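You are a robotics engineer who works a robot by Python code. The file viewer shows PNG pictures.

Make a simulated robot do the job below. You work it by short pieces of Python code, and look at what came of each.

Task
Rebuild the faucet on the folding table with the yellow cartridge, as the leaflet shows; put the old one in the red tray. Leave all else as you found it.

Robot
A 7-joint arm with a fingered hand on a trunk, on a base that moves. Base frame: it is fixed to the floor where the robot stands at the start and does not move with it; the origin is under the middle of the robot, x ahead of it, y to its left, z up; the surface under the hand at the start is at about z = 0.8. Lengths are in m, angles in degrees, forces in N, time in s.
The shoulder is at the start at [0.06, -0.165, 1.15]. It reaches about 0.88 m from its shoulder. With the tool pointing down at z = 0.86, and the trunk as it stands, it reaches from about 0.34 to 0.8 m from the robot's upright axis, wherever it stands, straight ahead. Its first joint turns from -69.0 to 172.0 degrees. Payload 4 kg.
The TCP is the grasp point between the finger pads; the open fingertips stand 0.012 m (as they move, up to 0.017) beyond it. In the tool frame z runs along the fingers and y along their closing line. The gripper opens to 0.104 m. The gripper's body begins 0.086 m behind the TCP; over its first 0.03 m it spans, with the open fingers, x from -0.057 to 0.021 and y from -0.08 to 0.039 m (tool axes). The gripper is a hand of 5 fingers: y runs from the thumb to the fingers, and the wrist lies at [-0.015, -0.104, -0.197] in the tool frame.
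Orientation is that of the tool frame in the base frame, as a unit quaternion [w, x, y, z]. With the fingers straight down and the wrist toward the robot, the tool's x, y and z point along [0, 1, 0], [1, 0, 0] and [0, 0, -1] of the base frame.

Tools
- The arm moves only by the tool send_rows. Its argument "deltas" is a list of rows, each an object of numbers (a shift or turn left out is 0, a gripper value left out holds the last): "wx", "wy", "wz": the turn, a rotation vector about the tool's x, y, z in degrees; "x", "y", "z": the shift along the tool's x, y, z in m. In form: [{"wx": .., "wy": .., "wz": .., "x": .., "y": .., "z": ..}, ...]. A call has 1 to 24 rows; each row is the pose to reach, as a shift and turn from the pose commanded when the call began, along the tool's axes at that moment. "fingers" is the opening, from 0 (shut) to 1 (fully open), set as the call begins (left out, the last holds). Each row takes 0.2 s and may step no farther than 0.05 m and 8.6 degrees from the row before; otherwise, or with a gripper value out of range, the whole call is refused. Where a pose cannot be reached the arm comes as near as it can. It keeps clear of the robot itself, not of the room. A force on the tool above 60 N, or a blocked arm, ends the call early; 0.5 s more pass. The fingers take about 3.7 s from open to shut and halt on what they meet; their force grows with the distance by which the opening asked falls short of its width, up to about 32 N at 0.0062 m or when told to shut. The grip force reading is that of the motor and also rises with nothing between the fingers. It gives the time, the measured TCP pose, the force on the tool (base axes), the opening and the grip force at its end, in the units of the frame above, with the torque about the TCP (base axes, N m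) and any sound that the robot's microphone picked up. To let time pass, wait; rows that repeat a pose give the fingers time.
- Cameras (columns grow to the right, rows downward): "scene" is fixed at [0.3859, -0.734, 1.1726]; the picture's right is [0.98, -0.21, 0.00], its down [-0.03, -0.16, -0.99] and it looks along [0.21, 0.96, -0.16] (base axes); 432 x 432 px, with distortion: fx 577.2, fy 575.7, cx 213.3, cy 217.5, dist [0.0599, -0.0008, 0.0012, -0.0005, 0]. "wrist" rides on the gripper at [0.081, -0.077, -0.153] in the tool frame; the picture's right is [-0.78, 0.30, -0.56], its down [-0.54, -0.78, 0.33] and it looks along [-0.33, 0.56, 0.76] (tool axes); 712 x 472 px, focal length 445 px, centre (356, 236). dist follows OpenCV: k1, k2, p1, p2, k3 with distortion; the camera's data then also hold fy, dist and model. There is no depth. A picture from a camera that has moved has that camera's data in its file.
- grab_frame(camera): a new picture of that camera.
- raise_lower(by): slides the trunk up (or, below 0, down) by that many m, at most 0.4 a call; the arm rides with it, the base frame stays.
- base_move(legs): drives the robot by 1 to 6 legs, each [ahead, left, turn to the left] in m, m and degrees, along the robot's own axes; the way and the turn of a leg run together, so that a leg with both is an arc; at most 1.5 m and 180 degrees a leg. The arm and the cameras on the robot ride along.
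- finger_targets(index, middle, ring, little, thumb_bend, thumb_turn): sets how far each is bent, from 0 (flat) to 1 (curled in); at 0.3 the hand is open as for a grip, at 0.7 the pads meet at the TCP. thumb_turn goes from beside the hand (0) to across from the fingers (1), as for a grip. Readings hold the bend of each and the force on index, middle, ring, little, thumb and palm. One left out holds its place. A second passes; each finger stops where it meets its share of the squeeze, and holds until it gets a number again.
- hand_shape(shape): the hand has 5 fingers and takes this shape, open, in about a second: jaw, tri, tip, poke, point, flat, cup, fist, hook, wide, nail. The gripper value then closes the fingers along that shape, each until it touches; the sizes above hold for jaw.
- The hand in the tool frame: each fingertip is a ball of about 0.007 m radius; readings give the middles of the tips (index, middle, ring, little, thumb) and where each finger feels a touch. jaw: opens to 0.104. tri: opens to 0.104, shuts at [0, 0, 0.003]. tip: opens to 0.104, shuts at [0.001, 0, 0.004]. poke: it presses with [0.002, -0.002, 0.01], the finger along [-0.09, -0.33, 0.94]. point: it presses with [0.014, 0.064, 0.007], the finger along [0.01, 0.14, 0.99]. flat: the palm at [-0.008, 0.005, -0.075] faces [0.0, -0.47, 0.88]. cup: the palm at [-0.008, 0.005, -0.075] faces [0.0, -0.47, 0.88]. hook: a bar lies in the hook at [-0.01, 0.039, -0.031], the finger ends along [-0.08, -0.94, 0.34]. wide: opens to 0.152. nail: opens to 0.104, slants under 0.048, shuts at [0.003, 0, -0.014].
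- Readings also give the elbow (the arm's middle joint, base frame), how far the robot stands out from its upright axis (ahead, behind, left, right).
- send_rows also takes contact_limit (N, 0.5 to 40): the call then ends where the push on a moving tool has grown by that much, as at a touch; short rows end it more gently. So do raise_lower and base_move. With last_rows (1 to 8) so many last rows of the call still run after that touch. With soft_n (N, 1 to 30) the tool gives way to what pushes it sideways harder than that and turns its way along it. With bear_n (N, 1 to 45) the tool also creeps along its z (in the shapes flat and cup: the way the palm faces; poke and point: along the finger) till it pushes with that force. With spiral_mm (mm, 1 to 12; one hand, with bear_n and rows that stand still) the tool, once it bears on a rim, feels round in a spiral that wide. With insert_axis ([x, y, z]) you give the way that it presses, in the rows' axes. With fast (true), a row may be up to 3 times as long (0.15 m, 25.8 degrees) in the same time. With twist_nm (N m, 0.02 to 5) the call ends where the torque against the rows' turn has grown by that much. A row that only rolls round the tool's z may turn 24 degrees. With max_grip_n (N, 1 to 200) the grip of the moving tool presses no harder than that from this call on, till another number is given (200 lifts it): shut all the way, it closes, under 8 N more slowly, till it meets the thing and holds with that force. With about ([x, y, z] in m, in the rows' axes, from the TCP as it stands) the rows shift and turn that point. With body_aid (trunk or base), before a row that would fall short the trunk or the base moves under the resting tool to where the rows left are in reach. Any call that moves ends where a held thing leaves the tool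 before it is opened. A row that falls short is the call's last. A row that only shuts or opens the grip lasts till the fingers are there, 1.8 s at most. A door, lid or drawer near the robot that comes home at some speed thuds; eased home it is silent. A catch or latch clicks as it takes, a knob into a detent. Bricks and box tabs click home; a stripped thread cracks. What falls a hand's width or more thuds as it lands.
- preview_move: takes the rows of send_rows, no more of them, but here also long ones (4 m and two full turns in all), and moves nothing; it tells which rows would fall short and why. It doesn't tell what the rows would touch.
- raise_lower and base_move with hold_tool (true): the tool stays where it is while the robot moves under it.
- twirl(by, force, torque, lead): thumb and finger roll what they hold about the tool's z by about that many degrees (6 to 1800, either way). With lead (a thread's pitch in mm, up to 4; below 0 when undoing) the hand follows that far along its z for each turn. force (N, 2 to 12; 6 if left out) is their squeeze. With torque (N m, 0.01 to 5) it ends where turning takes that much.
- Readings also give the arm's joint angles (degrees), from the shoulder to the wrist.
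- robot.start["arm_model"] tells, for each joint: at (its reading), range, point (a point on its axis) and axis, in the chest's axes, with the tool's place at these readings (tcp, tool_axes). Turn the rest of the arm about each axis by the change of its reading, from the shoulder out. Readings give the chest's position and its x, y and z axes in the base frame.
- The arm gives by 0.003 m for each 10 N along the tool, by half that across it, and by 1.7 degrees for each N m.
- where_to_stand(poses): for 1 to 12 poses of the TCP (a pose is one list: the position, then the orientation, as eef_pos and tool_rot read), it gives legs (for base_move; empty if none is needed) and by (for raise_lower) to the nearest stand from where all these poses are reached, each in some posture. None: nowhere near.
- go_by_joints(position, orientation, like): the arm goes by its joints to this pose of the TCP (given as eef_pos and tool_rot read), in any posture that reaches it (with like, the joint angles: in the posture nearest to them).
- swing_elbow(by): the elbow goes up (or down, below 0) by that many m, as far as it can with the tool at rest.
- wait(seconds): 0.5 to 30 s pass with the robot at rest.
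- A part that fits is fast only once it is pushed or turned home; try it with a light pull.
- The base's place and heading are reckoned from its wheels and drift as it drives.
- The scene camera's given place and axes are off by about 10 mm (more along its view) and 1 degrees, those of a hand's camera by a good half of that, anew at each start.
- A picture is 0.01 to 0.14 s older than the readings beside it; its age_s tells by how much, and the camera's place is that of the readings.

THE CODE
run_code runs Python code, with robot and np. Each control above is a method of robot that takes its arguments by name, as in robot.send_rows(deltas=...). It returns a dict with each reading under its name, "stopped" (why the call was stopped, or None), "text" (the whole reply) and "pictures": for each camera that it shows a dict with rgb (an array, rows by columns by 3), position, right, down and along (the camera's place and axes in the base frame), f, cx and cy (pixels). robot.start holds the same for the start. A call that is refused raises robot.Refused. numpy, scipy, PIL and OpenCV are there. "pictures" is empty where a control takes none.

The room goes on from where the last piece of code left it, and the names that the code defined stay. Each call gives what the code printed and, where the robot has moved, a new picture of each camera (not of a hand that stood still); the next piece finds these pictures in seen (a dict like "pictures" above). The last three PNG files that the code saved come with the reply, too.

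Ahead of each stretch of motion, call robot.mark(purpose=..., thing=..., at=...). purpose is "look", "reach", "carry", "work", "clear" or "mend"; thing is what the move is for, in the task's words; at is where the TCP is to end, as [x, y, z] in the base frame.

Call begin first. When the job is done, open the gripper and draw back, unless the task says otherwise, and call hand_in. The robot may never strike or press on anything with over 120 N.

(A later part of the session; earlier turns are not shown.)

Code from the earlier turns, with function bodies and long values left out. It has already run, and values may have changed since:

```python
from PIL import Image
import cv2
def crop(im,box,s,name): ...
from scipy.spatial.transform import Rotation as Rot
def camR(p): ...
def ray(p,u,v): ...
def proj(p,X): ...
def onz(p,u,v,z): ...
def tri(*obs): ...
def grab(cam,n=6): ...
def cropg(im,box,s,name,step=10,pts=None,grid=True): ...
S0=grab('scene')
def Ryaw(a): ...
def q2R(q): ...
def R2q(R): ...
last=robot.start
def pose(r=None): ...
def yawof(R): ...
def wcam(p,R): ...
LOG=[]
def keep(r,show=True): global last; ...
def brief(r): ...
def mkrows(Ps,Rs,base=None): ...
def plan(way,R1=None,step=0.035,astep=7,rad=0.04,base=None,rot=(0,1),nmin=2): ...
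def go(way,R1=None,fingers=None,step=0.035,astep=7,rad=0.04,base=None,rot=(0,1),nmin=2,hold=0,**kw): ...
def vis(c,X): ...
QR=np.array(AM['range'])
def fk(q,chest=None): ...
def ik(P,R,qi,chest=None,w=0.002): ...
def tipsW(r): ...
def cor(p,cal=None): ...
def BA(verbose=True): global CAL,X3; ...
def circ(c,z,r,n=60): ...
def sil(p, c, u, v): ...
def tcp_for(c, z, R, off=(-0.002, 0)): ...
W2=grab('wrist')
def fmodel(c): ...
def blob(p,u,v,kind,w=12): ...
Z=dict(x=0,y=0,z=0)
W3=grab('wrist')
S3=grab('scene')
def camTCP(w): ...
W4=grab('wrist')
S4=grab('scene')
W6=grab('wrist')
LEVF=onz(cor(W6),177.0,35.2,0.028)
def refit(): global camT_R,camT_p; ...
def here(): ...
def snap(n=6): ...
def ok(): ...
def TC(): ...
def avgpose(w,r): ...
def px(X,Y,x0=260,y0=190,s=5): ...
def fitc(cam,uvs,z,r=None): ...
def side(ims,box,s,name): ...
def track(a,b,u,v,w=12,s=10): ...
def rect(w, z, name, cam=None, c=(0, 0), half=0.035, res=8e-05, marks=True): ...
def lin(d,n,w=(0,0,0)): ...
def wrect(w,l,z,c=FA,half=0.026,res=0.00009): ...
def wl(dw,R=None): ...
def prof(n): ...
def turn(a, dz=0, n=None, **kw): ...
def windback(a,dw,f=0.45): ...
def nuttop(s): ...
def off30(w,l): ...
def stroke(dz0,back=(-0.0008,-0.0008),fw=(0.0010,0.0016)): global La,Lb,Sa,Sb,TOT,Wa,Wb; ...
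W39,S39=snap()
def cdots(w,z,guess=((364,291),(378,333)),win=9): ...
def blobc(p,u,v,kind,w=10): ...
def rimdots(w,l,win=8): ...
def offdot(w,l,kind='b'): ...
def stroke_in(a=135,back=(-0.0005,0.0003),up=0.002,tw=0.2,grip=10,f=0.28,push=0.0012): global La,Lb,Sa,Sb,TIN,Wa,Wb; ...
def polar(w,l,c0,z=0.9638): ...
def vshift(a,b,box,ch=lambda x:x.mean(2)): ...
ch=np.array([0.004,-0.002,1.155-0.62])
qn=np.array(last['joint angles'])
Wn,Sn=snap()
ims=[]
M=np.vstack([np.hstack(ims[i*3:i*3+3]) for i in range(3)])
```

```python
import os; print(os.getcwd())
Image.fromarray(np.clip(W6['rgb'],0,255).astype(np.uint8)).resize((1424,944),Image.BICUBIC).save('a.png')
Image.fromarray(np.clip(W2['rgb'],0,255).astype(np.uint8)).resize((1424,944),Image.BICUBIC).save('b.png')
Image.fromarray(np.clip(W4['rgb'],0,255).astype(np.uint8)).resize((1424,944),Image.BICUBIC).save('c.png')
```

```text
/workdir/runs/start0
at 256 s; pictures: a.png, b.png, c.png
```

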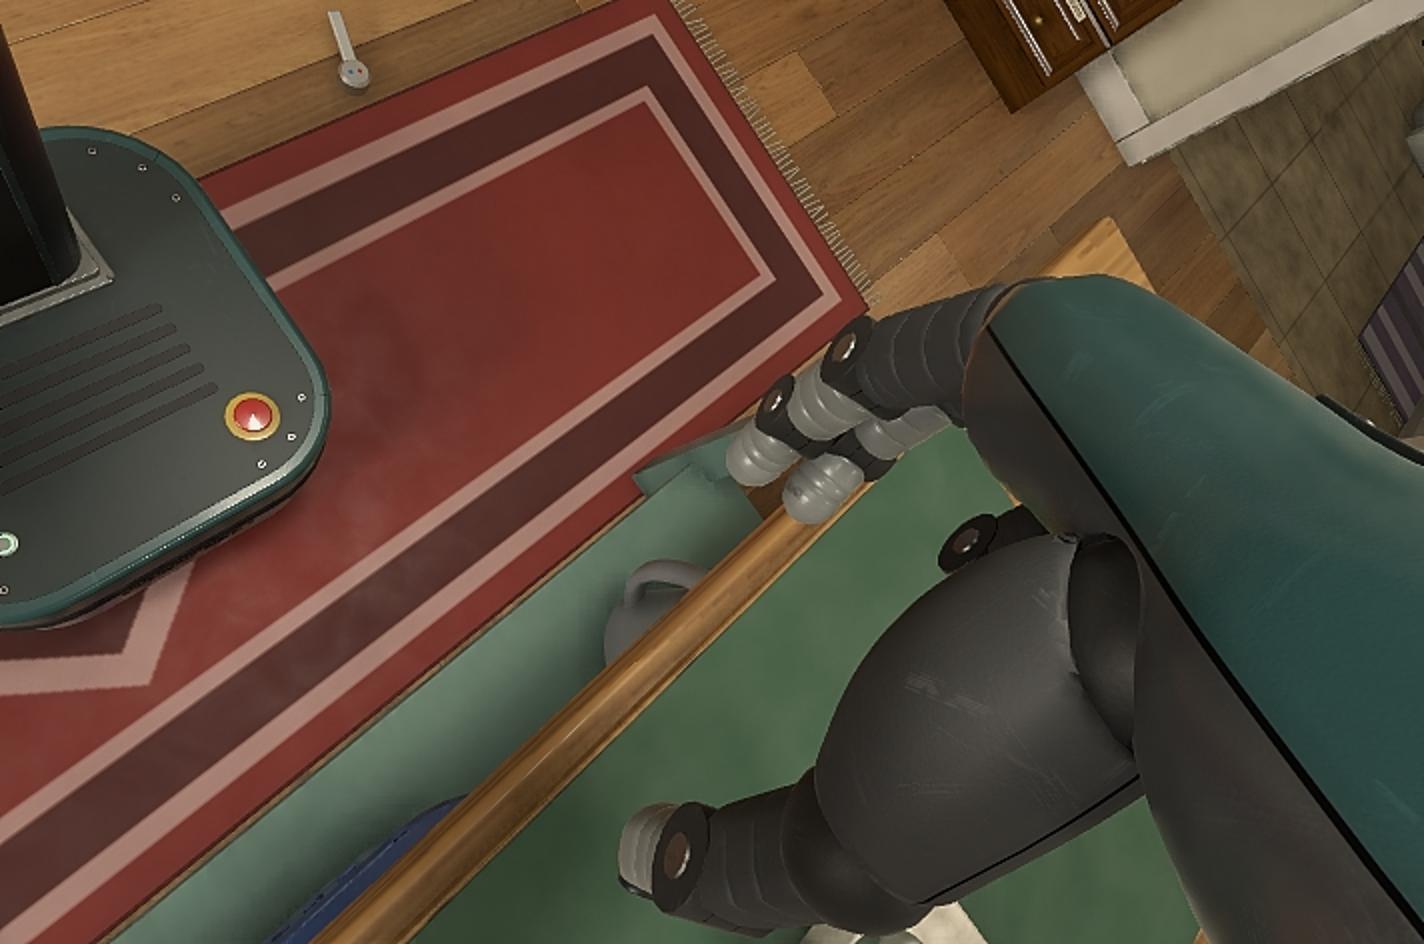

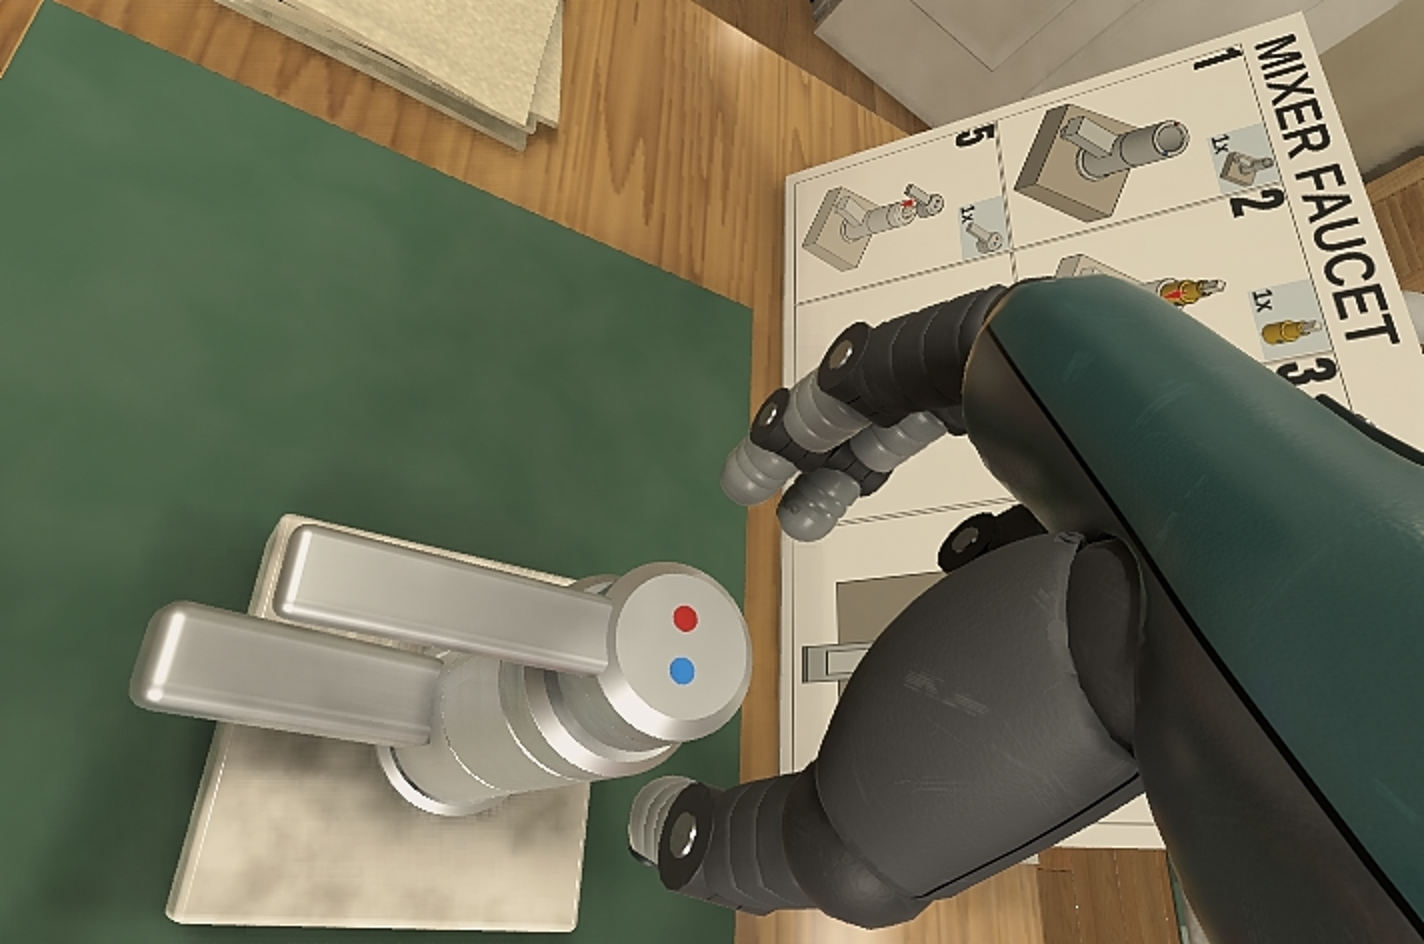

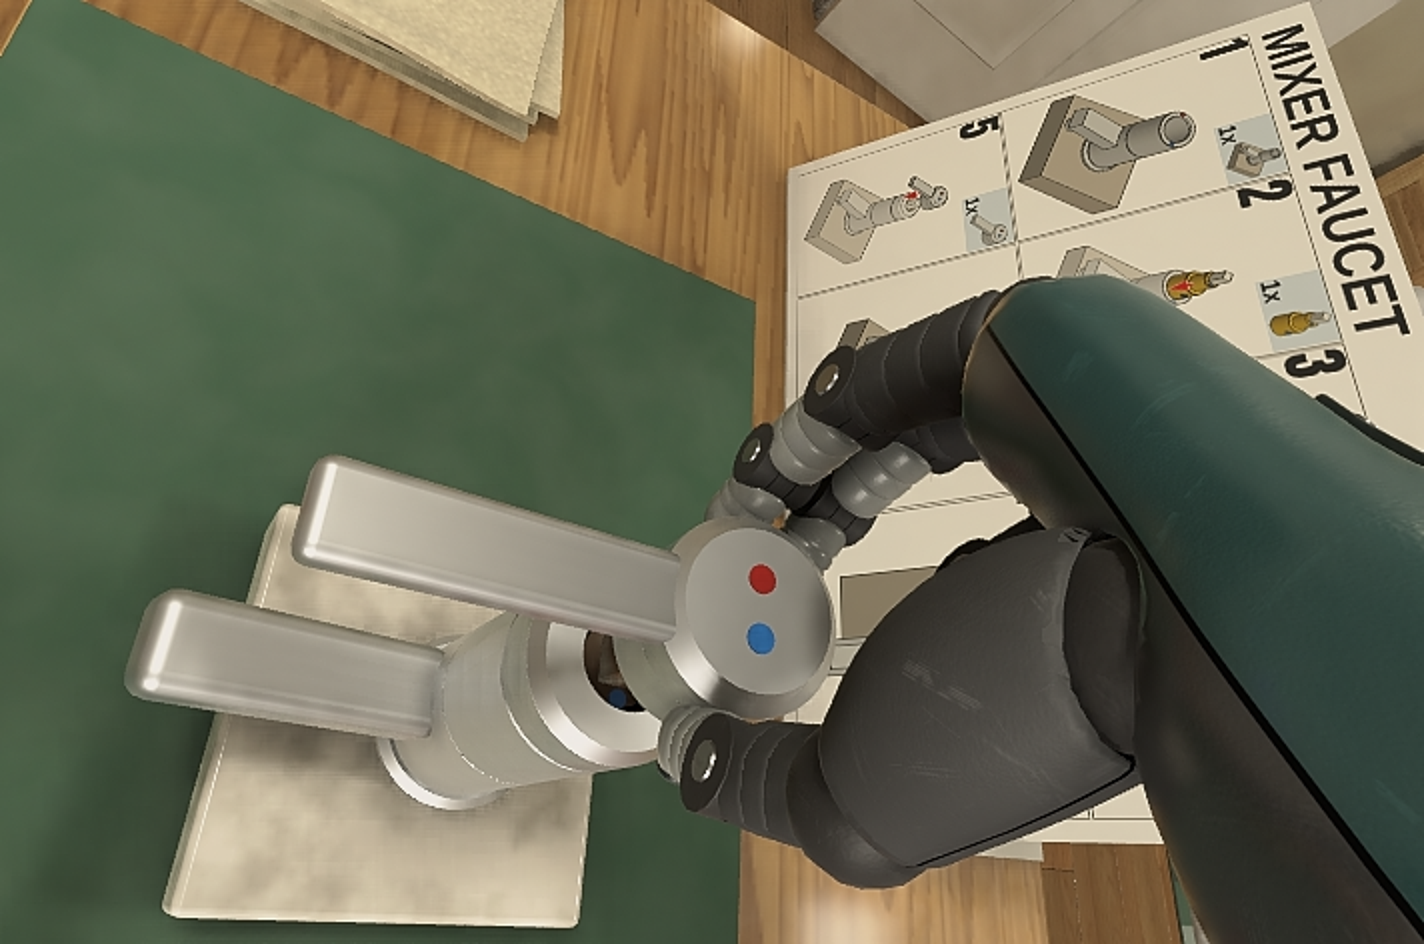

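```python
for i,r in enumerate(LOG[:10]):
    print(i,r.get('clock'),r['eef_pos'],r['force'],r.get('moment'),r['finger_gap'],r['grasp_force'],r['finger forces'],r.get('touch'),r['stopped'])
for w,g in ((W3,None),(W4,((381,289),(380,319)))):
    if g: print(cdots(w,-0.012,g,10))
p,R=pose()
Ps,Rs=plan([[p[0],p[1],1.035],[0.52,0.165,1.02]],Ryaw(-14),step=0.03,astep=7,rad=0.03,rot=(0.25,1))
print(len(Ps)); print(np.round(Ps,3))
rows=[Z,Z]+mkrows(Ps,Rs)
print(robot.preview_move(deltas=rows)['text'])
q=np.array(last['joint angles'],float)
for P_,R_ in zip(Ps,Rs):
    q,e=ik(P_,R_,q)
print(q.round(0),e,fk(q)[2].round(3))
```

```text
0 4.7 [0.5202, -0.0606, 1.0997] [-0.8, -0.3, -0.6] [0.01, -0.02, 0.04] 0.1035 0.0 [0.0, 0.0, 0.1, 0.0, 0.0, 0.0] None None
1 5.5 [0.5203, -0.0608, 1.0997] [-0.6, -0.6, 0.0] [0.03, 0.02, 0.01] 0.1025 0.0 [0.0, 0.1, 0.0, 0.1, 0.1, 0.0] None None
2 8.0 [0.6292, 0.0935, 1.0243] [0.0, -0.4, 0.4] [0.03, -0.02, 0.01] 0.0619 0.1 [0.0, 0.0, 0.0, 0.0, 0.0, 0.0] None None
3 9.0 [0.6323, 0.0923, 0.9922] [-0.8, -0.7, -0.1] [-0.02, -0.03, 0.01] 0.0619 0.1 [0.0, 0.0, 0.0, 0.0, 0.0, 0.0] None None
4 11.1 [0.6324, 0.0928, 0.9922] [1.7, 2.1, 0.3] [0.02, -0.02, 0.03] 0.0308 22.3 [10.5, 10.7, 0.1, 0.0, 20.1, 0.1] [[0.0086, 0.0213, 0.0034], [-0.0066, 0.0202, 0.0039], None, None, [-0.0003, -0.0186, 0.0033]] None
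5 13.2 [0.6309, 0.0921, 1.0196] [0.4, -0.7, -0.9] [-0.03, -0.05, -0.02] 0.0304 22.2 [10.2, 10.5, 0.0, 0.0, 20.8, 0.0] [[0.0081, 0.0214, 0.0038], [-0.0068, 0.0191, 0.0043], None, None, [0.0014, -0.0188, 0.0022]] None
6 15.2 [0.5517, 0.2502, 0.9874] [0.0, 0.1, -0.5] [0.03, 0.0, 0.01] 0.0027 0.1 [0.0, 0.0, 0.0, 0.1, 0.0, 0.0] None stopped in row 8: the held thing left the tool; the commanded pose is now the measured one
7 18.4 [0.551, 0.2484, 0.9665] [0.6, 0.6, 0.6] [0.0, 0.0, -0.02] 0.0 3.2 [0.1, 0.0, 0.0, 0.0, 0.0, 0.0] None None
8 21.1 [0.3521, 0.05, 1.0316] [0.3, -0.4, 0.9] [-0.02, 0.03, 0.01] 0.0716 0.0 [0.0, 0.1, 0.0, 0.0, 0.1, 0.0] None None
9 25.5 [0.6309, 0.094, 0.9605] [-0.1, 0.5, -0.2] [0.0, -0.01, 0.01] 0.0648 0.1 [0.0, 0.0, 0.0, 0.1, 0.1, 0.0] None None
(array([ 0.0032, -0.    ]), 72.5763888260117, 0.011949066333178245)
16
[[0.631 0.096 0.97 ]
 [0.631 0.096 0.976]
 [0.631 0.096 0.987]
 [0.631 0.096 1.001]
 [0.63  0.096 1.016]
 [0.623 0.1   1.028]
 [0.611 0.108 1.032]
 [0.599 0.116 1.031]
 [0.586 0.124 1.029]
 [0.574 0.131 1.027]
 [0.561 0.139 1.026]
 [0.549 0.147 1.024]
 [0.537 0.154 1.022]
 [0.528 0.16  1.021]
 [0.523 0.163 1.02 ]
 [0.52  0.165 1.02 ]]
every row is in reach
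fingertips at the last pose, as now bent (base frame): [[0.55, 0.165, 1.015], [0.545, 0.148, 1.015], [0.509, 0.14, 1.085], [0.505, 0.129, 1.09], [0.489, 0.171, 1.016]]
[ 110.   -1. -102.   91.   74.  -87.  107.] 1.0592781923372069e-05 [[ 0.062 -0.093  1.168]
 [ 0.062 -0.163  1.168]
 [ 0.158 -0.161  1.202]
 [ 0.383 -0.137  1.279]
 [ 0.406 -0.037  1.264]
 [ 0.415  0.176  1.217]
 [ 0.447  0.168  1.173]]
at 256 s; pictures: scene, wrist
```

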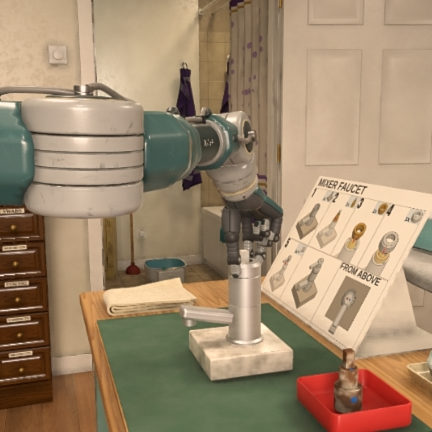

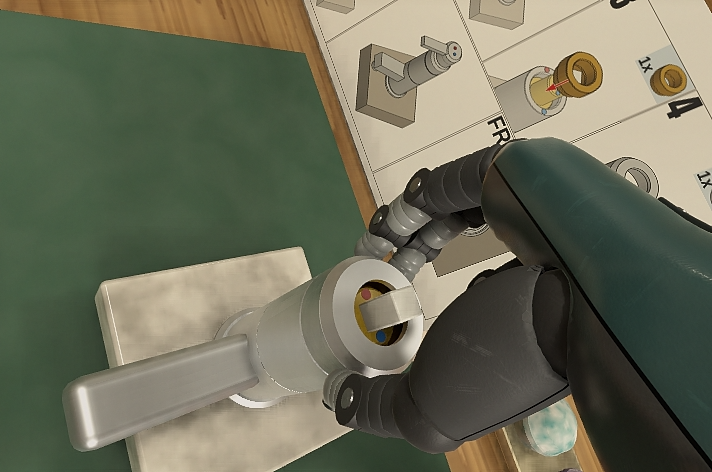

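```python
side([S0,S3,S4],(190,215,290,285),6,'a.png')
side([W3,W4],(130,200,450,400),3,'b.png')
print({k:np.round(v,4) for k,v in X3.items()})
```

```text
{'ldr': array([0.6304, 0.099 , 1.0027]), 'ldb': array([0.6306, 0.0868, 1.0033]), 'mnlt': array([0.561 , 0.0244, 0.847 ]), 'mnlb': array([0.5616, 0.0245, 0.8147]), 'mnrt': array([0.6894, 0.0308, 0.8458]), 'mnrb': array([0.6888, 0.0301, 0.8154]), 'mflt': array([0.5553, 0.1528, 0.8457]), 'matfr': array([0.7671, 0.3671, 0.8102]), 'lf1': array([0.8612, 0.2034, 0.905 ]), 'lf2': array([0.8653, 0.1214, 0.9047]), 'lf3': array([0.8219, 0.1174, 0.8328]), 'lf4': array([0.9418, 0.0898, 1.0393]), 'stem': array([ 0.5188, -0.0428,  0.8937]), 'tfl': array([ 0.663 , -0.0539,  0.8414]), 'tfr': array([ 0.7651, -0.0499,  0.842 ]), 'bd': array([ 0.5267, -0.0488,  0.8729])}
at 256 s; pictures: a.png, b.png
```

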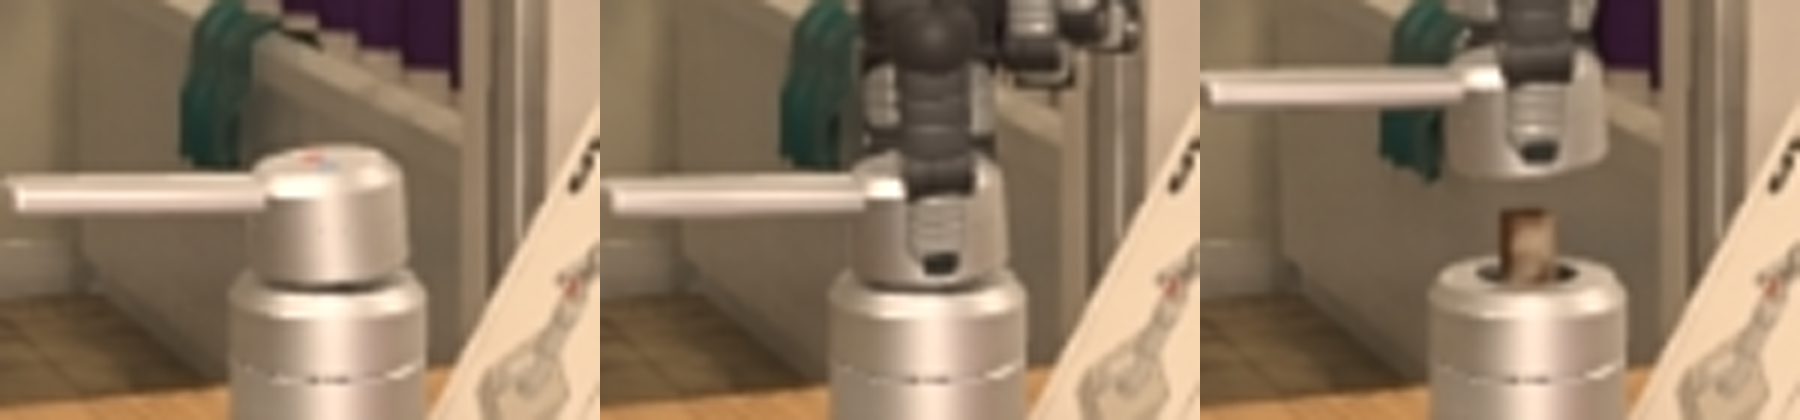

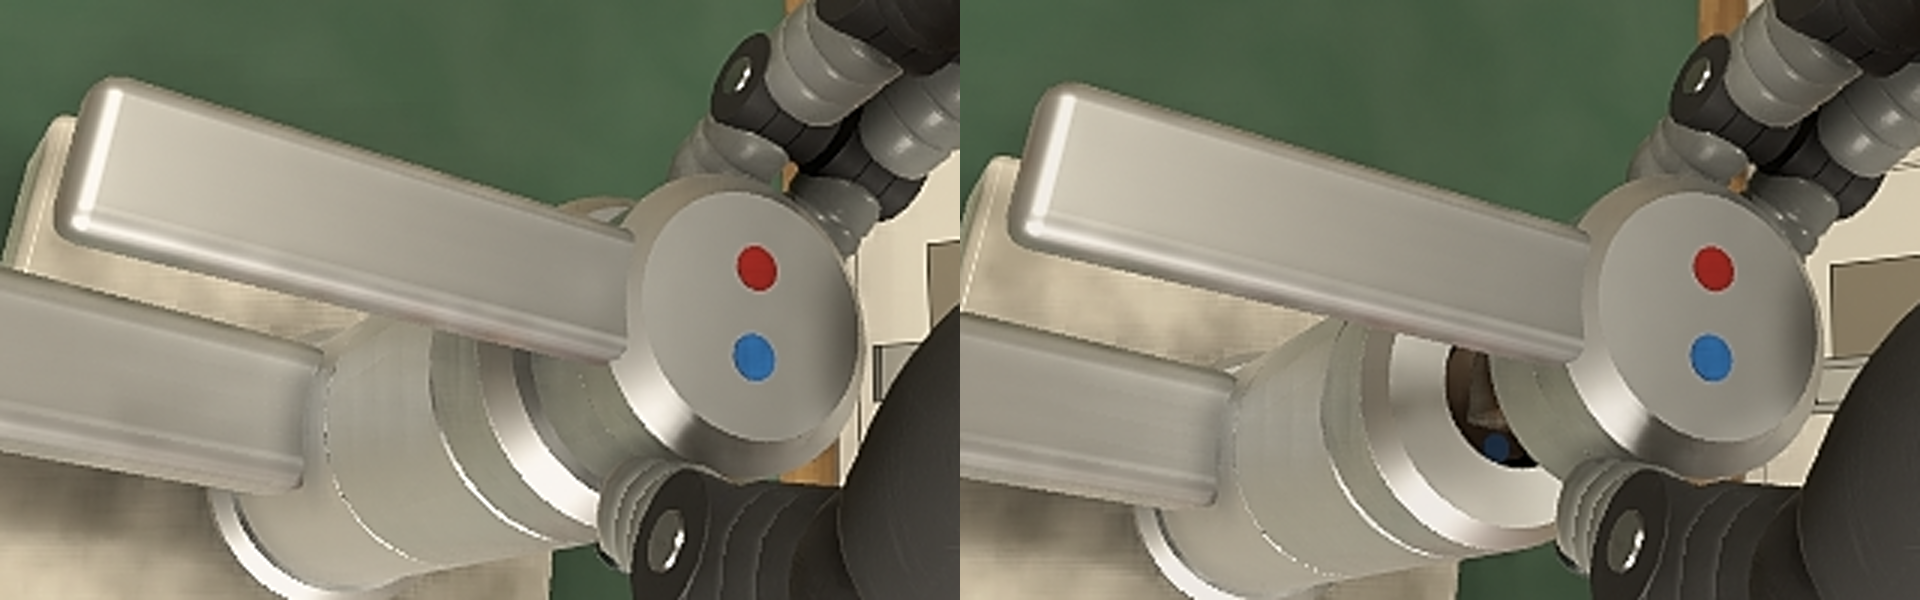

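```python
robot.mark(purpose='clear',thing='dome cap',at=[0.53,0.165,1.02])
p,R=pose()
Ps,Rs=plan([[p[0],p[1],1.035],[0.53,0.165,1.02]],Ryaw(-10),step=0.03,astep=7,rad=0.03,rot=(0.25,1))
r=keep(robot.send_rows(deltas=[Z,Z]+mkrows(Ps,Rs),fingers=0.58))
print(r['text'])
W61,S61=snap()
```

```text
t 260.5 pos [0.5302 0.1646 1.0195] yaw -9.7 tilt 0.1 F [-0.1, 0.5, 0.1] M [-0.01, 0.0, 0.01] gap 0.0622 grip 0.0 ff [0.0, 0.0, 0.0, 0.0, 0.0, 0.0] stop: None
    joints allow a turn about the tool's z of : [70.0, -170.0]
clock: 260.5
eef_pos: [0.5302, 0.1646, 1.0195]
tool_rot: [0.0, 0.764, 0.645, 0.001]
force: [-0.1, 0.5, 0.1]
moment: [-0.01, 0.0, 0.01]
finger_gap: 0.0622
grasp_force: 0.0
shape: tri
bend: [0.46, 0.47, 0.95, 0.96, 0.45, 1.0]
finger forces: [0.0, 0.0, 0.0, 0.0, 0.0, 0.0]
fingertips: [[0.0084, 0.0361, 0.0039], [-0.0085, 0.0371, 0.004], [-0.0247, -0.0067, -0.0544], [-0.0375, -0.0078, -0.0624], [0.0005, -0.0383, 0.0024]]
joint angles: [100.0, 1.1, -93.1, 90.7, 63.2, -92.9, 98.8]
elbow: [0.3938, -0.1512, 1.2264]
joints allow a turn about the tool's z of: [70.0, -170.0]
trunk travel left (down, up): [-0.662, 0.248]
robot x, y, heading: [0.0039, -0.0041, 0.0]
stands out: [0.597, 0.24, 0.24, 0.24]
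chest position: [0.0033, -0.0015, 1.1734]
chest axes: [[1.0, 0.0, -0.0029], [0.0, 1.0, 0.0004], [0.0029, -0.0004, 1.0]]
at 261 s; pictures: scene, wrist
```

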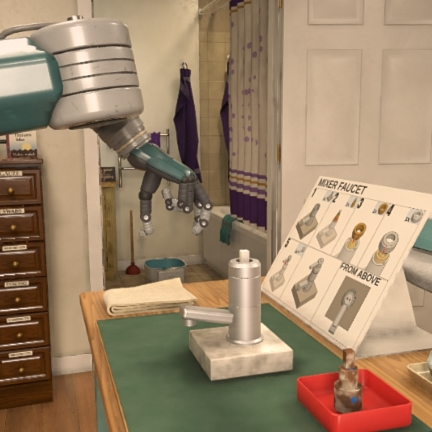

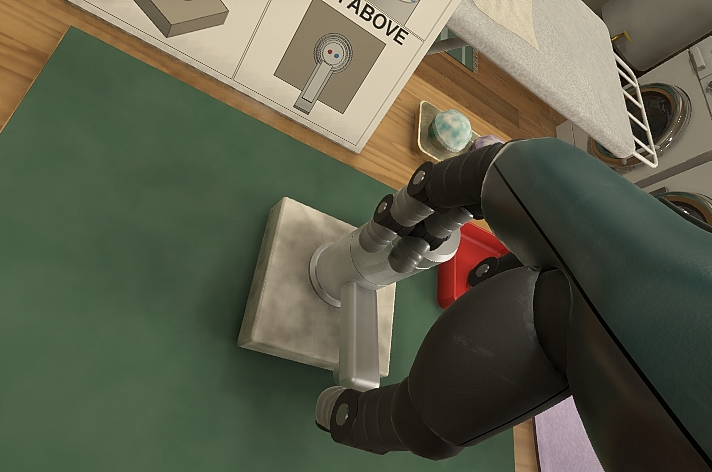

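```python
print(QR)
q1=np.array(last['joint angles'],float); ch=np.array([0.0,0.0,1.1734-0.63])
for H in (98,104,110):
    for d in (80,90,100):
        c,s=np.cos(np.radians(H)),np.sin(np.radians(H)); v=np.array(LEVF[:2])-[0.004,-0.004]; l=np.array([c*v[0]+s*v[1],-s*v[0]+c*v[1]])
        q=q1.copy()
        for t in np.linspace(0,1,8):
            P_=np.array([0.526,0.168,0.39])*(1-t)+t*np.array([l[0],l[1],0.015]); q,e=ik(P_,Ryaw(-10*(1-t)+t*(164-d-H)),q,ch)
        el=fk(q,ch)[2][3]
        print(H,d,l.round(3),q.round(0),round(e,4),'elbow world',np.round([c*el[0]-s*el[1],s*el[0]+c*el[1],el[2]],2))
```

```text
[[ -66.  170.]
 [ -23.  147.]
 [-147.  147.]
 [   2.  144.]
 [-164.  164.]
 [-115.  115.]
 [-172.  172.]]
98 80 [0.534 0.172] [ 43.  -8. -80.  56.   4. -74.  90.] 0.0 elbow world [0.05 0.3  0.3 ]
98 90 [0.534 0.172] [ 44. -12. -81.  50.   6. -78.  98.] 0.0 elbow world [0.03 0.3  0.31]
98 100 [0.534 0.172] [ 46. -17. -82.  43.   8. -81. 106.] 0.0 elbow world [0.   0.29 0.32]
104 80 [0.549 0.116] [ 42.  -2. -77.  61.   4. -76.  91.] 0.0 elbow world [0.06 0.31 0.29]
104 90 [0.549 0.116] [ 44.  -5. -78.  56.   5. -81.  99.] 0.0 elbow world [0.04 0.31 0.3 ]
104 100 [0.549 0.116] [ 45.  -9. -79.  50.   8. -85. 108.] 0.0 elbow world [0.01 0.31 0.31]
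110 80 [0.558 0.058] [ 40.   4. -72.  67.   2. -79.  91.] 0.0 elbow world [0.06 0.32 0.28]
110 90 [0.558 0.058] [ 42.   1. -73.  62.   4. -84. 100.] 0.0 elbow world [0.04 0.32 0.29]
110 100 [0.558 0.058] [ 44.  -2. -75.  57.   7. -88. 109.] 0.0 elbow world [0.02 0.32 0.3 ]
at 261 s; pictures: none, as the robot has not moved
```

```python
robot.mark(purpose='mend',thing='faucet lever (fallen to the floor)',at=[float(LEVF[0]),float(LEVF[1]),0.016])
r=keep(robot.base_move(legs=[[0,0,102]]))
print(r['text'])
W62,S62=snap()
print(proj(cor(W62),[LEVF[0],LEVF[1],0.028]))
```

```text
t 265.2 pos [-0.24    0.4992  1.0206] yaw 88.7 tilt 0.2 F [-0.2, -0.5, -0.6] M [-0.01, 0.03, -0.04] gap 0.0622 grip 0.0 ff [0.1, 0.0, 0.0, 0.0, 0.0, 0.0] stop: None
clock: 265.2
eef_pos: [-0.24, 0.4992, 1.0206]
tool_rot: [0.001, 0.011, 1.0, 0.001]
force: [-0.2, -0.5, -0.6]
moment: [-0.01, 0.03, -0.04]
finger_gap: 0.0622
grasp_force: 0.0
shape: tri
bend: [0.46, 0.47, 0.95, 0.96, 0.45, 1.0]
finger forces: [0.1, 0.0, 0.0, 0.0, 0.0, 0.0]
fingertips: [[0.0084, 0.0361, 0.0039], [-0.0085, 0.0371, 0.004], [-0.0247, -0.0067, -0.0544], [-0.0375, -0.0078, -0.0624], [0.0005, -0.0383, 0.0024]]
joint angles: [100.0, 1.2, -93.1, 90.7, 63.2, -92.9, 98.6]
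elbow: [0.0917, 0.4128, 1.2242]
trunk travel left (down, up): [-0.663, 0.247]
robot x, y, heading: [0.0033, 0.0002, 98.6]
stands out: [0.597, 0.24, 0.24, 0.24]
chest position: [-0.0003, 0.0037, 1.173]
chest axes: [[-0.1465, 0.9892, -0.0029], [-0.9892, -0.1465, 0.0006], [0.0002, 0.003, 1.0]]
[ 99.8548 407.2703]
at 265 s; pictures: scene, wrist
```

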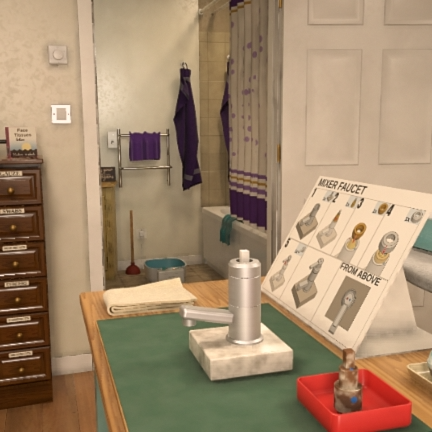

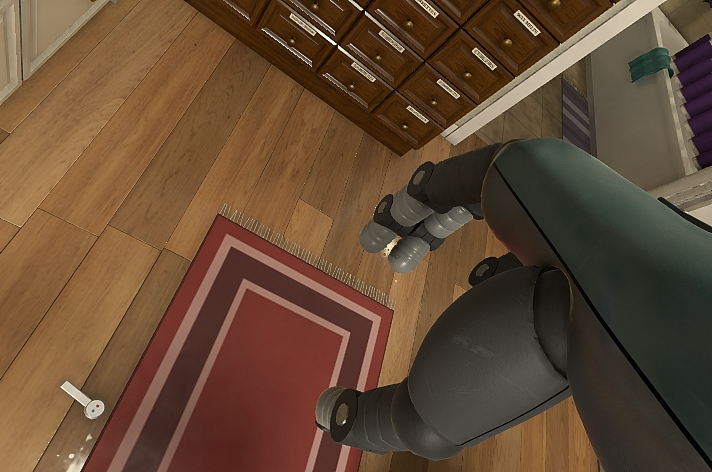

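```python
cropg(W62['rgb'],(30,360,150,472),8,'a.png')
print(onz(cor(W62),94.5,409,0.028), onz(cor(W62),64,384,0.022))
for uv in ((71,456),(89,438),(79,463)):
    X=onz(cor(W62),*uv,0); print(X, proj(cor(W6),X))
cropg(W6['rgb'],(100,0,220,100),8,'b.png')
```

```text
[-0.2486  0.4941  0.028 ] [-0.3261  0.5165  0.022 ]
[-0.2387  0.4029  0.    ] [142.7628  53.3527]
[-0.2261  0.4428  0.    ] [159.5435  52.6984]
[-0.2181  0.3961  0.    ] [145.0807  61.2326]
at 265 s; pictures: a.png, b.png
```

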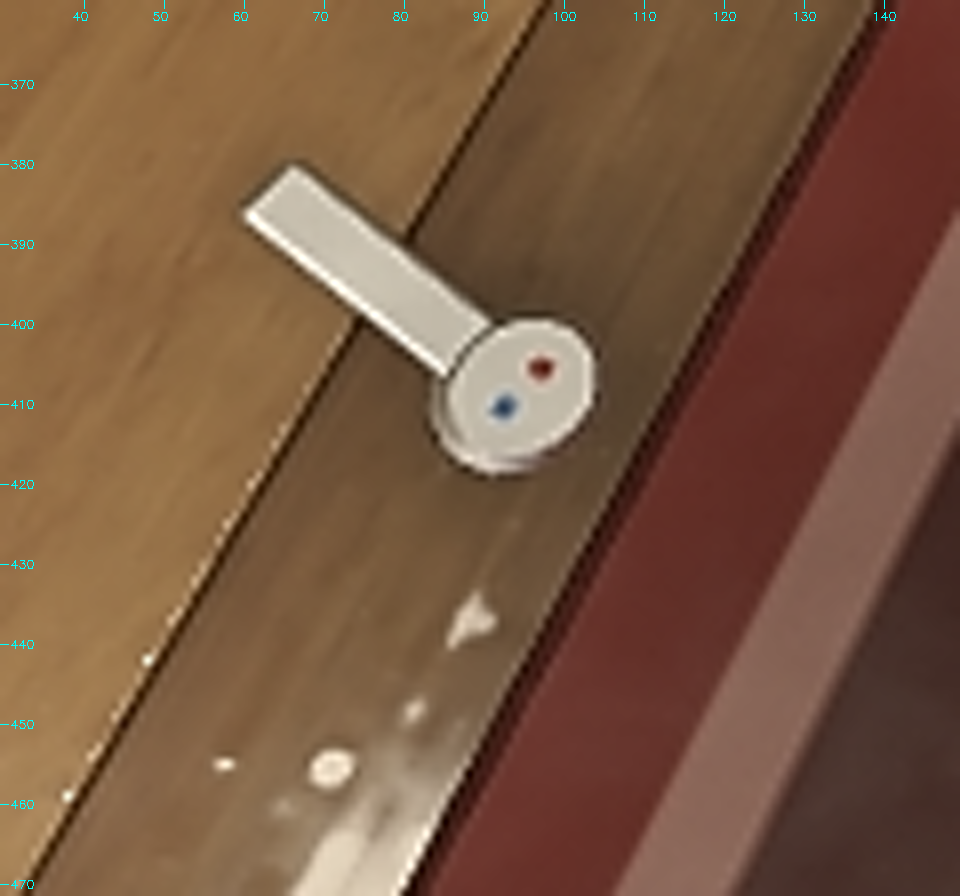

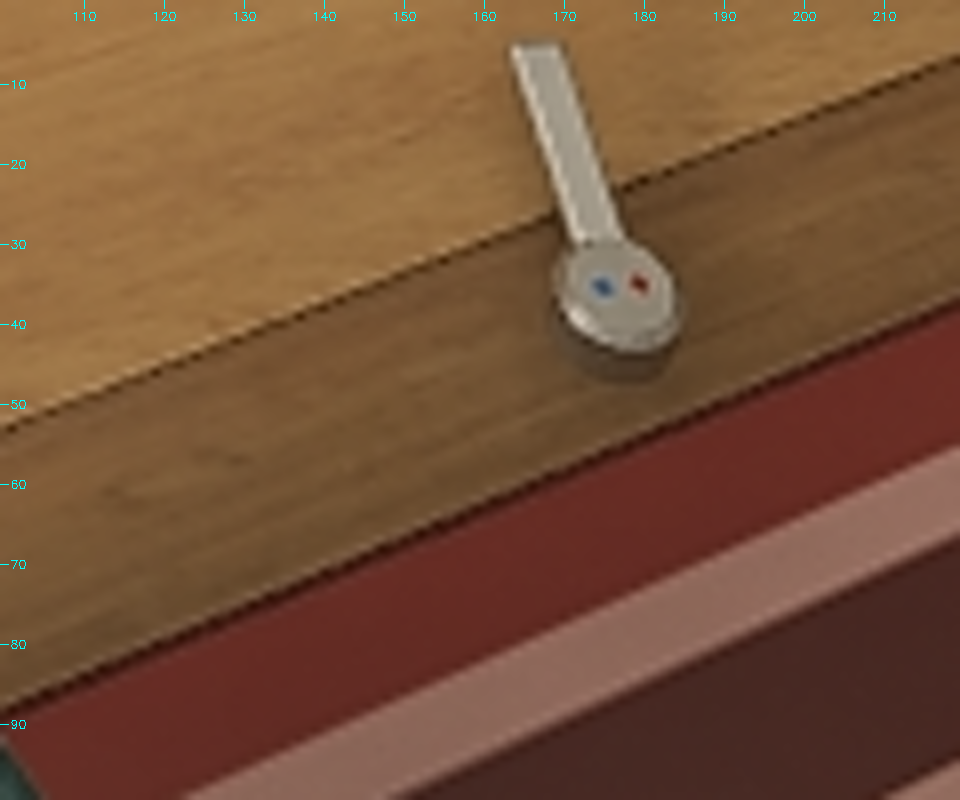

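```python
robot.mark(purpose='mend',thing='faucet lever (fallen to the floor)',at=[-0.249,0.494,0.016])
r=keep(robot.raise_lower(by=-0.4)); ok()
r=keep(robot.raise_lower(by=-0.24)); ok()
print(r['text'])
W63,S63=snap()
print(proj(cor(W63),[-0.2486,0.4941,0.028]))
```

```text
t 270.9 pos [-0.2398  0.4998  0.6208] yaw 88.7 tilt 0.2 F [0.7, 0.0, 1.5] M [-0.02, -0.02, 0.01] gap 0.0622 grip 0.1 ff [0.1, 0.1, 0.0, 0.1, 0.0, 0.0] stop: None
t 274.6 pos [-0.2395  0.4991  0.381 ] yaw 88.7 tilt 0.2 F [0.2, -0.3, -0.1] M [0.0, -0.02, -0.01] gap 0.0622 grip 0.0 ff [0.0, 0.0, 0.1, 0.0, 0.0, 0.0] stop: None
clock: 274.6
eef_pos: [-0.2395, 0.4991, 0.381]
tool_rot: [0.001, 0.011, 1.0, 0.001]
force: [0.2, -0.3, -0.1]
moment: [0.0, -0.02, -0.01]
finger_gap: 0.0622
grasp_force: 0.0
shape: tri
bend: [0.46, 0.47, 0.95, 0.96, 0.45, 1.0]
finger forces: [0.0, 0.0, 0.1, 0.0, 0.0, 0.0]
fingertips: [[0.0084, 0.0361, 0.0039], [-0.0085, 0.0371, 0.004], [-0.0247, -0.0067, -0.0544], [-0.0375, -0.0078, -0.0624], [0.0005, -0.0383, 0.0024]]
joint angles: [100.0, 1.1, -93.1, 90.5, 63.2, -92.8, 98.5]
elbow: [0.0933, 0.4145, 0.5866]
trunk travel left (down, up): [-0.023, 0.887]
robot x, y, heading: [0.0033, 0.0002, 98.6]
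stands out: [0.596, 0.24, 0.24, 0.24]
chest position: [0.0001, 0.0015, 0.5329]
chest axes: [[-0.1464, 0.9892, -0.0029], [-0.9892, -0.1464, 0.0005], [0.0, 0.0029, 1.0]]
[160.3348 384.285 ]
at 275 s; pictures: scene, wrist
```

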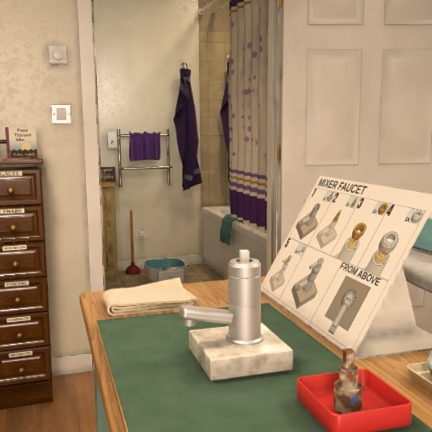

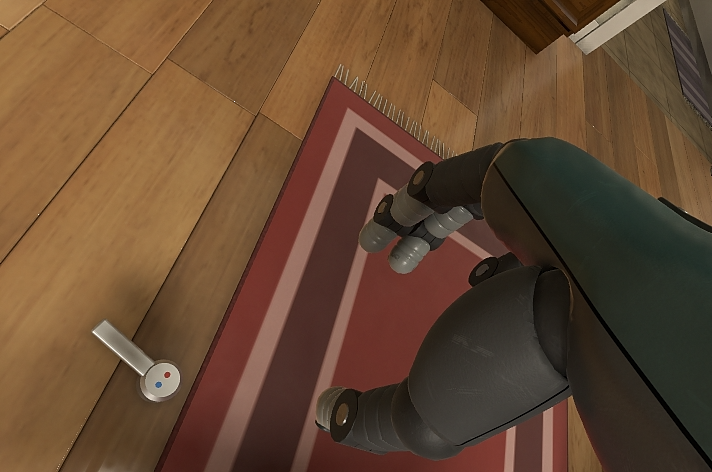

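```python
c=cor(W63)
rd=onz(c,*blobc(W63,167,375,'r',5),0.028); bd=onz(c,*blobc(W63,158,385,'b',5),0.028)
print(rd,bd,np.linalg.norm(rd-bd),np.degrees(np.arctan2(*(rd-bd)[1::-1]))+90)
LC=(rd+bd)/2
e=onz(c,99,327,0.023); print(LC,e,np.degrees(np.arctan2(*(e-LC)[1::-1])),np.linalg.norm((e-LC)[:2]))
cropg(W63['rgb'],(80,310,200,410),8,'a.png')
for yaw in (78,74):
    R1=Ryaw(yaw); T=tcp_for(LC,0.015,R1,(-0.001,0))
    Ps,Rs=plan([[T[0],T[1],0.15],T],R1,step=0.035,rad=0.1,rot=(0,0.7))
    print(len(Ps),robot.preview_move(deltas=mkrows(Ps,Rs))['text'])
```

```text
[-0.2475  0.505   0.028 ] [-0.2505  0.4934  0.028 ] 0.011956698300316931 165.59662952710195
[-0.249   0.4992  0.028 ] [-0.3267  0.5204  0.023 ] 164.75682074951442 0.08049494021066099
14 every row is in reach
fingertips at the last pose, as now bent (base frame): [[-0.251, 0.538, 0.01], [-0.234, 0.535, 0.01], [-0.227, 0.488, 0.069], [-0.216, 0.485, 0.076], [-0.258, 0.463, 0.011]]
14 every row is in reach
fingertips at the last pose, as now bent (base frame): [[-0.249, 0.539, 0.01], [-0.231, 0.534, 0.01], [-0.228, 0.487, 0.069], [-0.217, 0.483, 0.076], [-0.261, 0.464, 0.011]]
at 275 s; pictures: scene, wrist, a.png
```

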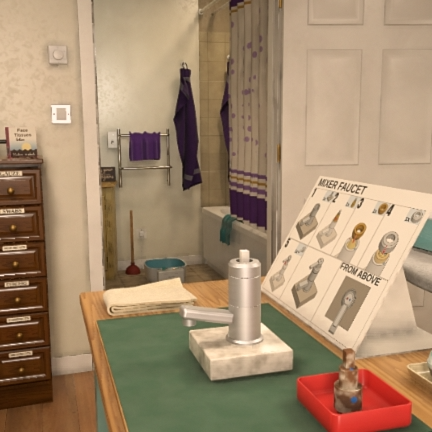

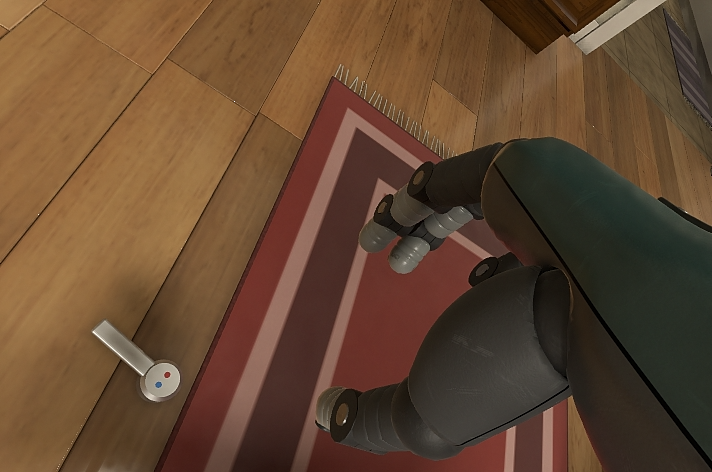

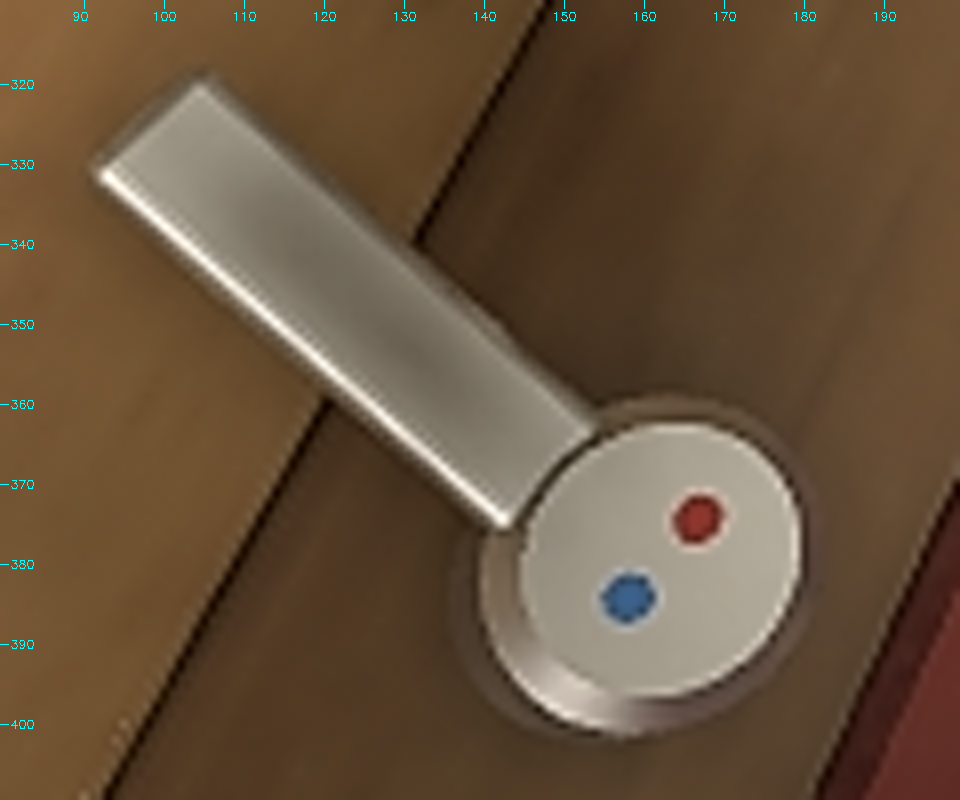

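```python
RL=Ryaw(76); T=tcp_for(LC,0.05,RL,(-0.001,0))
robot.mark(purpose='mend',thing='faucet lever (fallen to the floor)',at=[float(T[0]),float(T[1]),0.016])
r=go([[T[0],T[1],0.17],T],RL,fingers=0.52,step=0.035,rad=0.1,rot=(0,0.7))
print(r['text'])
W64,S64=snap()
print(proj(cor(W64),[rd,bd]))
```

```text
t 278.0 pos [-0.2515  0.5028  0.0504] yaw 76.2 tilt 0.2 F [1.0, -0.8, 0.4] M [-0.03, 0.01, 0.02] gap 0.0532 grip 0.0 ff [0.1, 0.1, 0.0, 0.0, 0.0, 0.0] stop: None
    joints allow a turn about the tool's z of : [30.0, -80.0]
clock: 278.0
eef_pos: [-0.2515, 0.5028, 0.0504]
tool_rot: [0.001, 0.12, 0.993, 0.001]
force: [1.0, -0.8, 0.4]
moment: [-0.03, 0.01, 0.02]
finger_gap: 0.0532
grasp_force: 0.0
shape: tri
bend: [0.5, 0.49, 0.95, 0.96, 0.5, 1.0]
finger forces: [0.1, 0.1, 0.0, 0.0, 0.0, 0.0]
fingertips: [[0.0077, 0.0335, 0.0041], [-0.0086, 0.0341, 0.0033], [-0.0247, -0.0067, -0.0544], [-0.0356, -0.0083, -0.0622], [0.0001, -0.0354, 0.0023]]
joint angles: [54.4, -9.6, -93.5, 59.1, 20.3, -82.2, 103.9]
elbow: [0.043, 0.3368, 0.3322]
joints allow a turn about the tool's z of: [30.0, -80.0]
trunk travel left (down, up): [-0.023, 0.887]
robot x, y, heading: [0.0033, 0.0002, 98.6]
stands out: [0.595, 0.24, 0.249, 0.24]
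chest position: [-0.0001, 0.0014, 0.5325]
chest axes: [[-0.1464, 0.9892, -0.0026], [-0.9892, -0.1464, 0.0001], [-0.0003, 0.0026, 1.0]]
[[350.3741 315.5136]
 [341.9751 339.1493]]
at 278 s; pictures: scene, wrist
```

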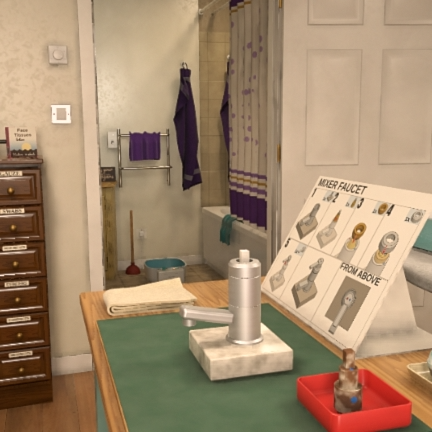

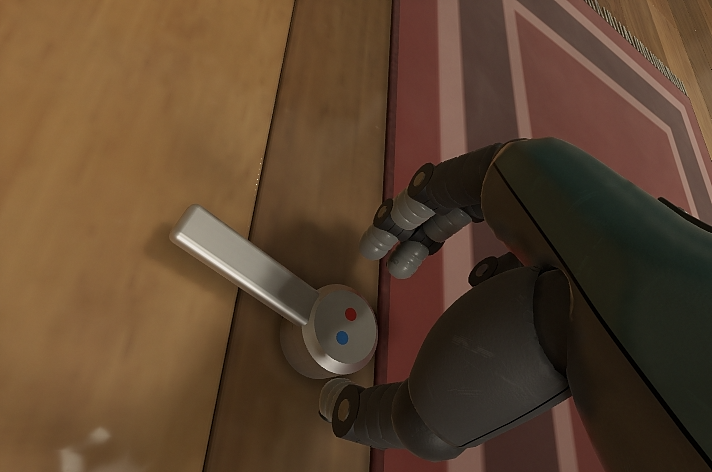

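```python
g64=((350.5,314.5),(342,338))
for z in (0.019,0.0224,0.025): print(z,cdots(W64,z,g64,9))
print('W2',camTCP(W2)[0], [ (z,cdots(W2,z,((342.5,309),(340.5,335)),9)) for z in (0.021,)])
print('W3',camTCP(W3)[0], [ (z,cdots(W3,z,((382,289),(381,319)),10)) for z in (-0.011,)])
print(camTCP(W64)[0],avgpose(W64,last)[0])
a=rect(W64,0.0224,None,c=(0.03,0),half=0.06,res=0.00015); b=rect(W2,0.021,None,c=(0.03,0),half=0.06,res=0.00015)
Image.fromarray(np.hstack([a,b])).save('a.png')
# triangulate the dots from the two views on the way down
for k,col in enumerate('rb'):
    print(tri((cor(W63),*blobc(W63,*[(167,375),(158,385)][k],col,5)),(cor(W64),*blobc(W64,*g64[k],col,9))))
```

```text
0.019 (array([-0.0012, -0.0008]), 90.51574934702657, 0.011775341335429367)
0.0224 (array([-0.0029,  0.0007]), 90.51574934702656, 0.012015005126559094)
0.025 (array([-0.0042,  0.0019]), 90.51574934702647, 0.012198277437423001)
W2 [0.6309 0.0923 1.024 ] [(0.021, (array([0.0006, 0.0005]), 72.07343964947968, 0.011915036574020753))]
W3 [0.6328 0.092  0.9919] [(-0.011, (array([0.0022, 0.0009]), 72.82974201366848, 0.012086181270232303))]
[-0.2511  0.5005  0.0484] [-0.2513  0.5017  0.0494]
(array([-0.2477,  0.5053,  0.0282]), [0.0004, 0.0004])
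(array([-0.2507,  0.4938,  0.0282]), [0.0004, 0.0004])
at 278 s; pictures: a.png
```

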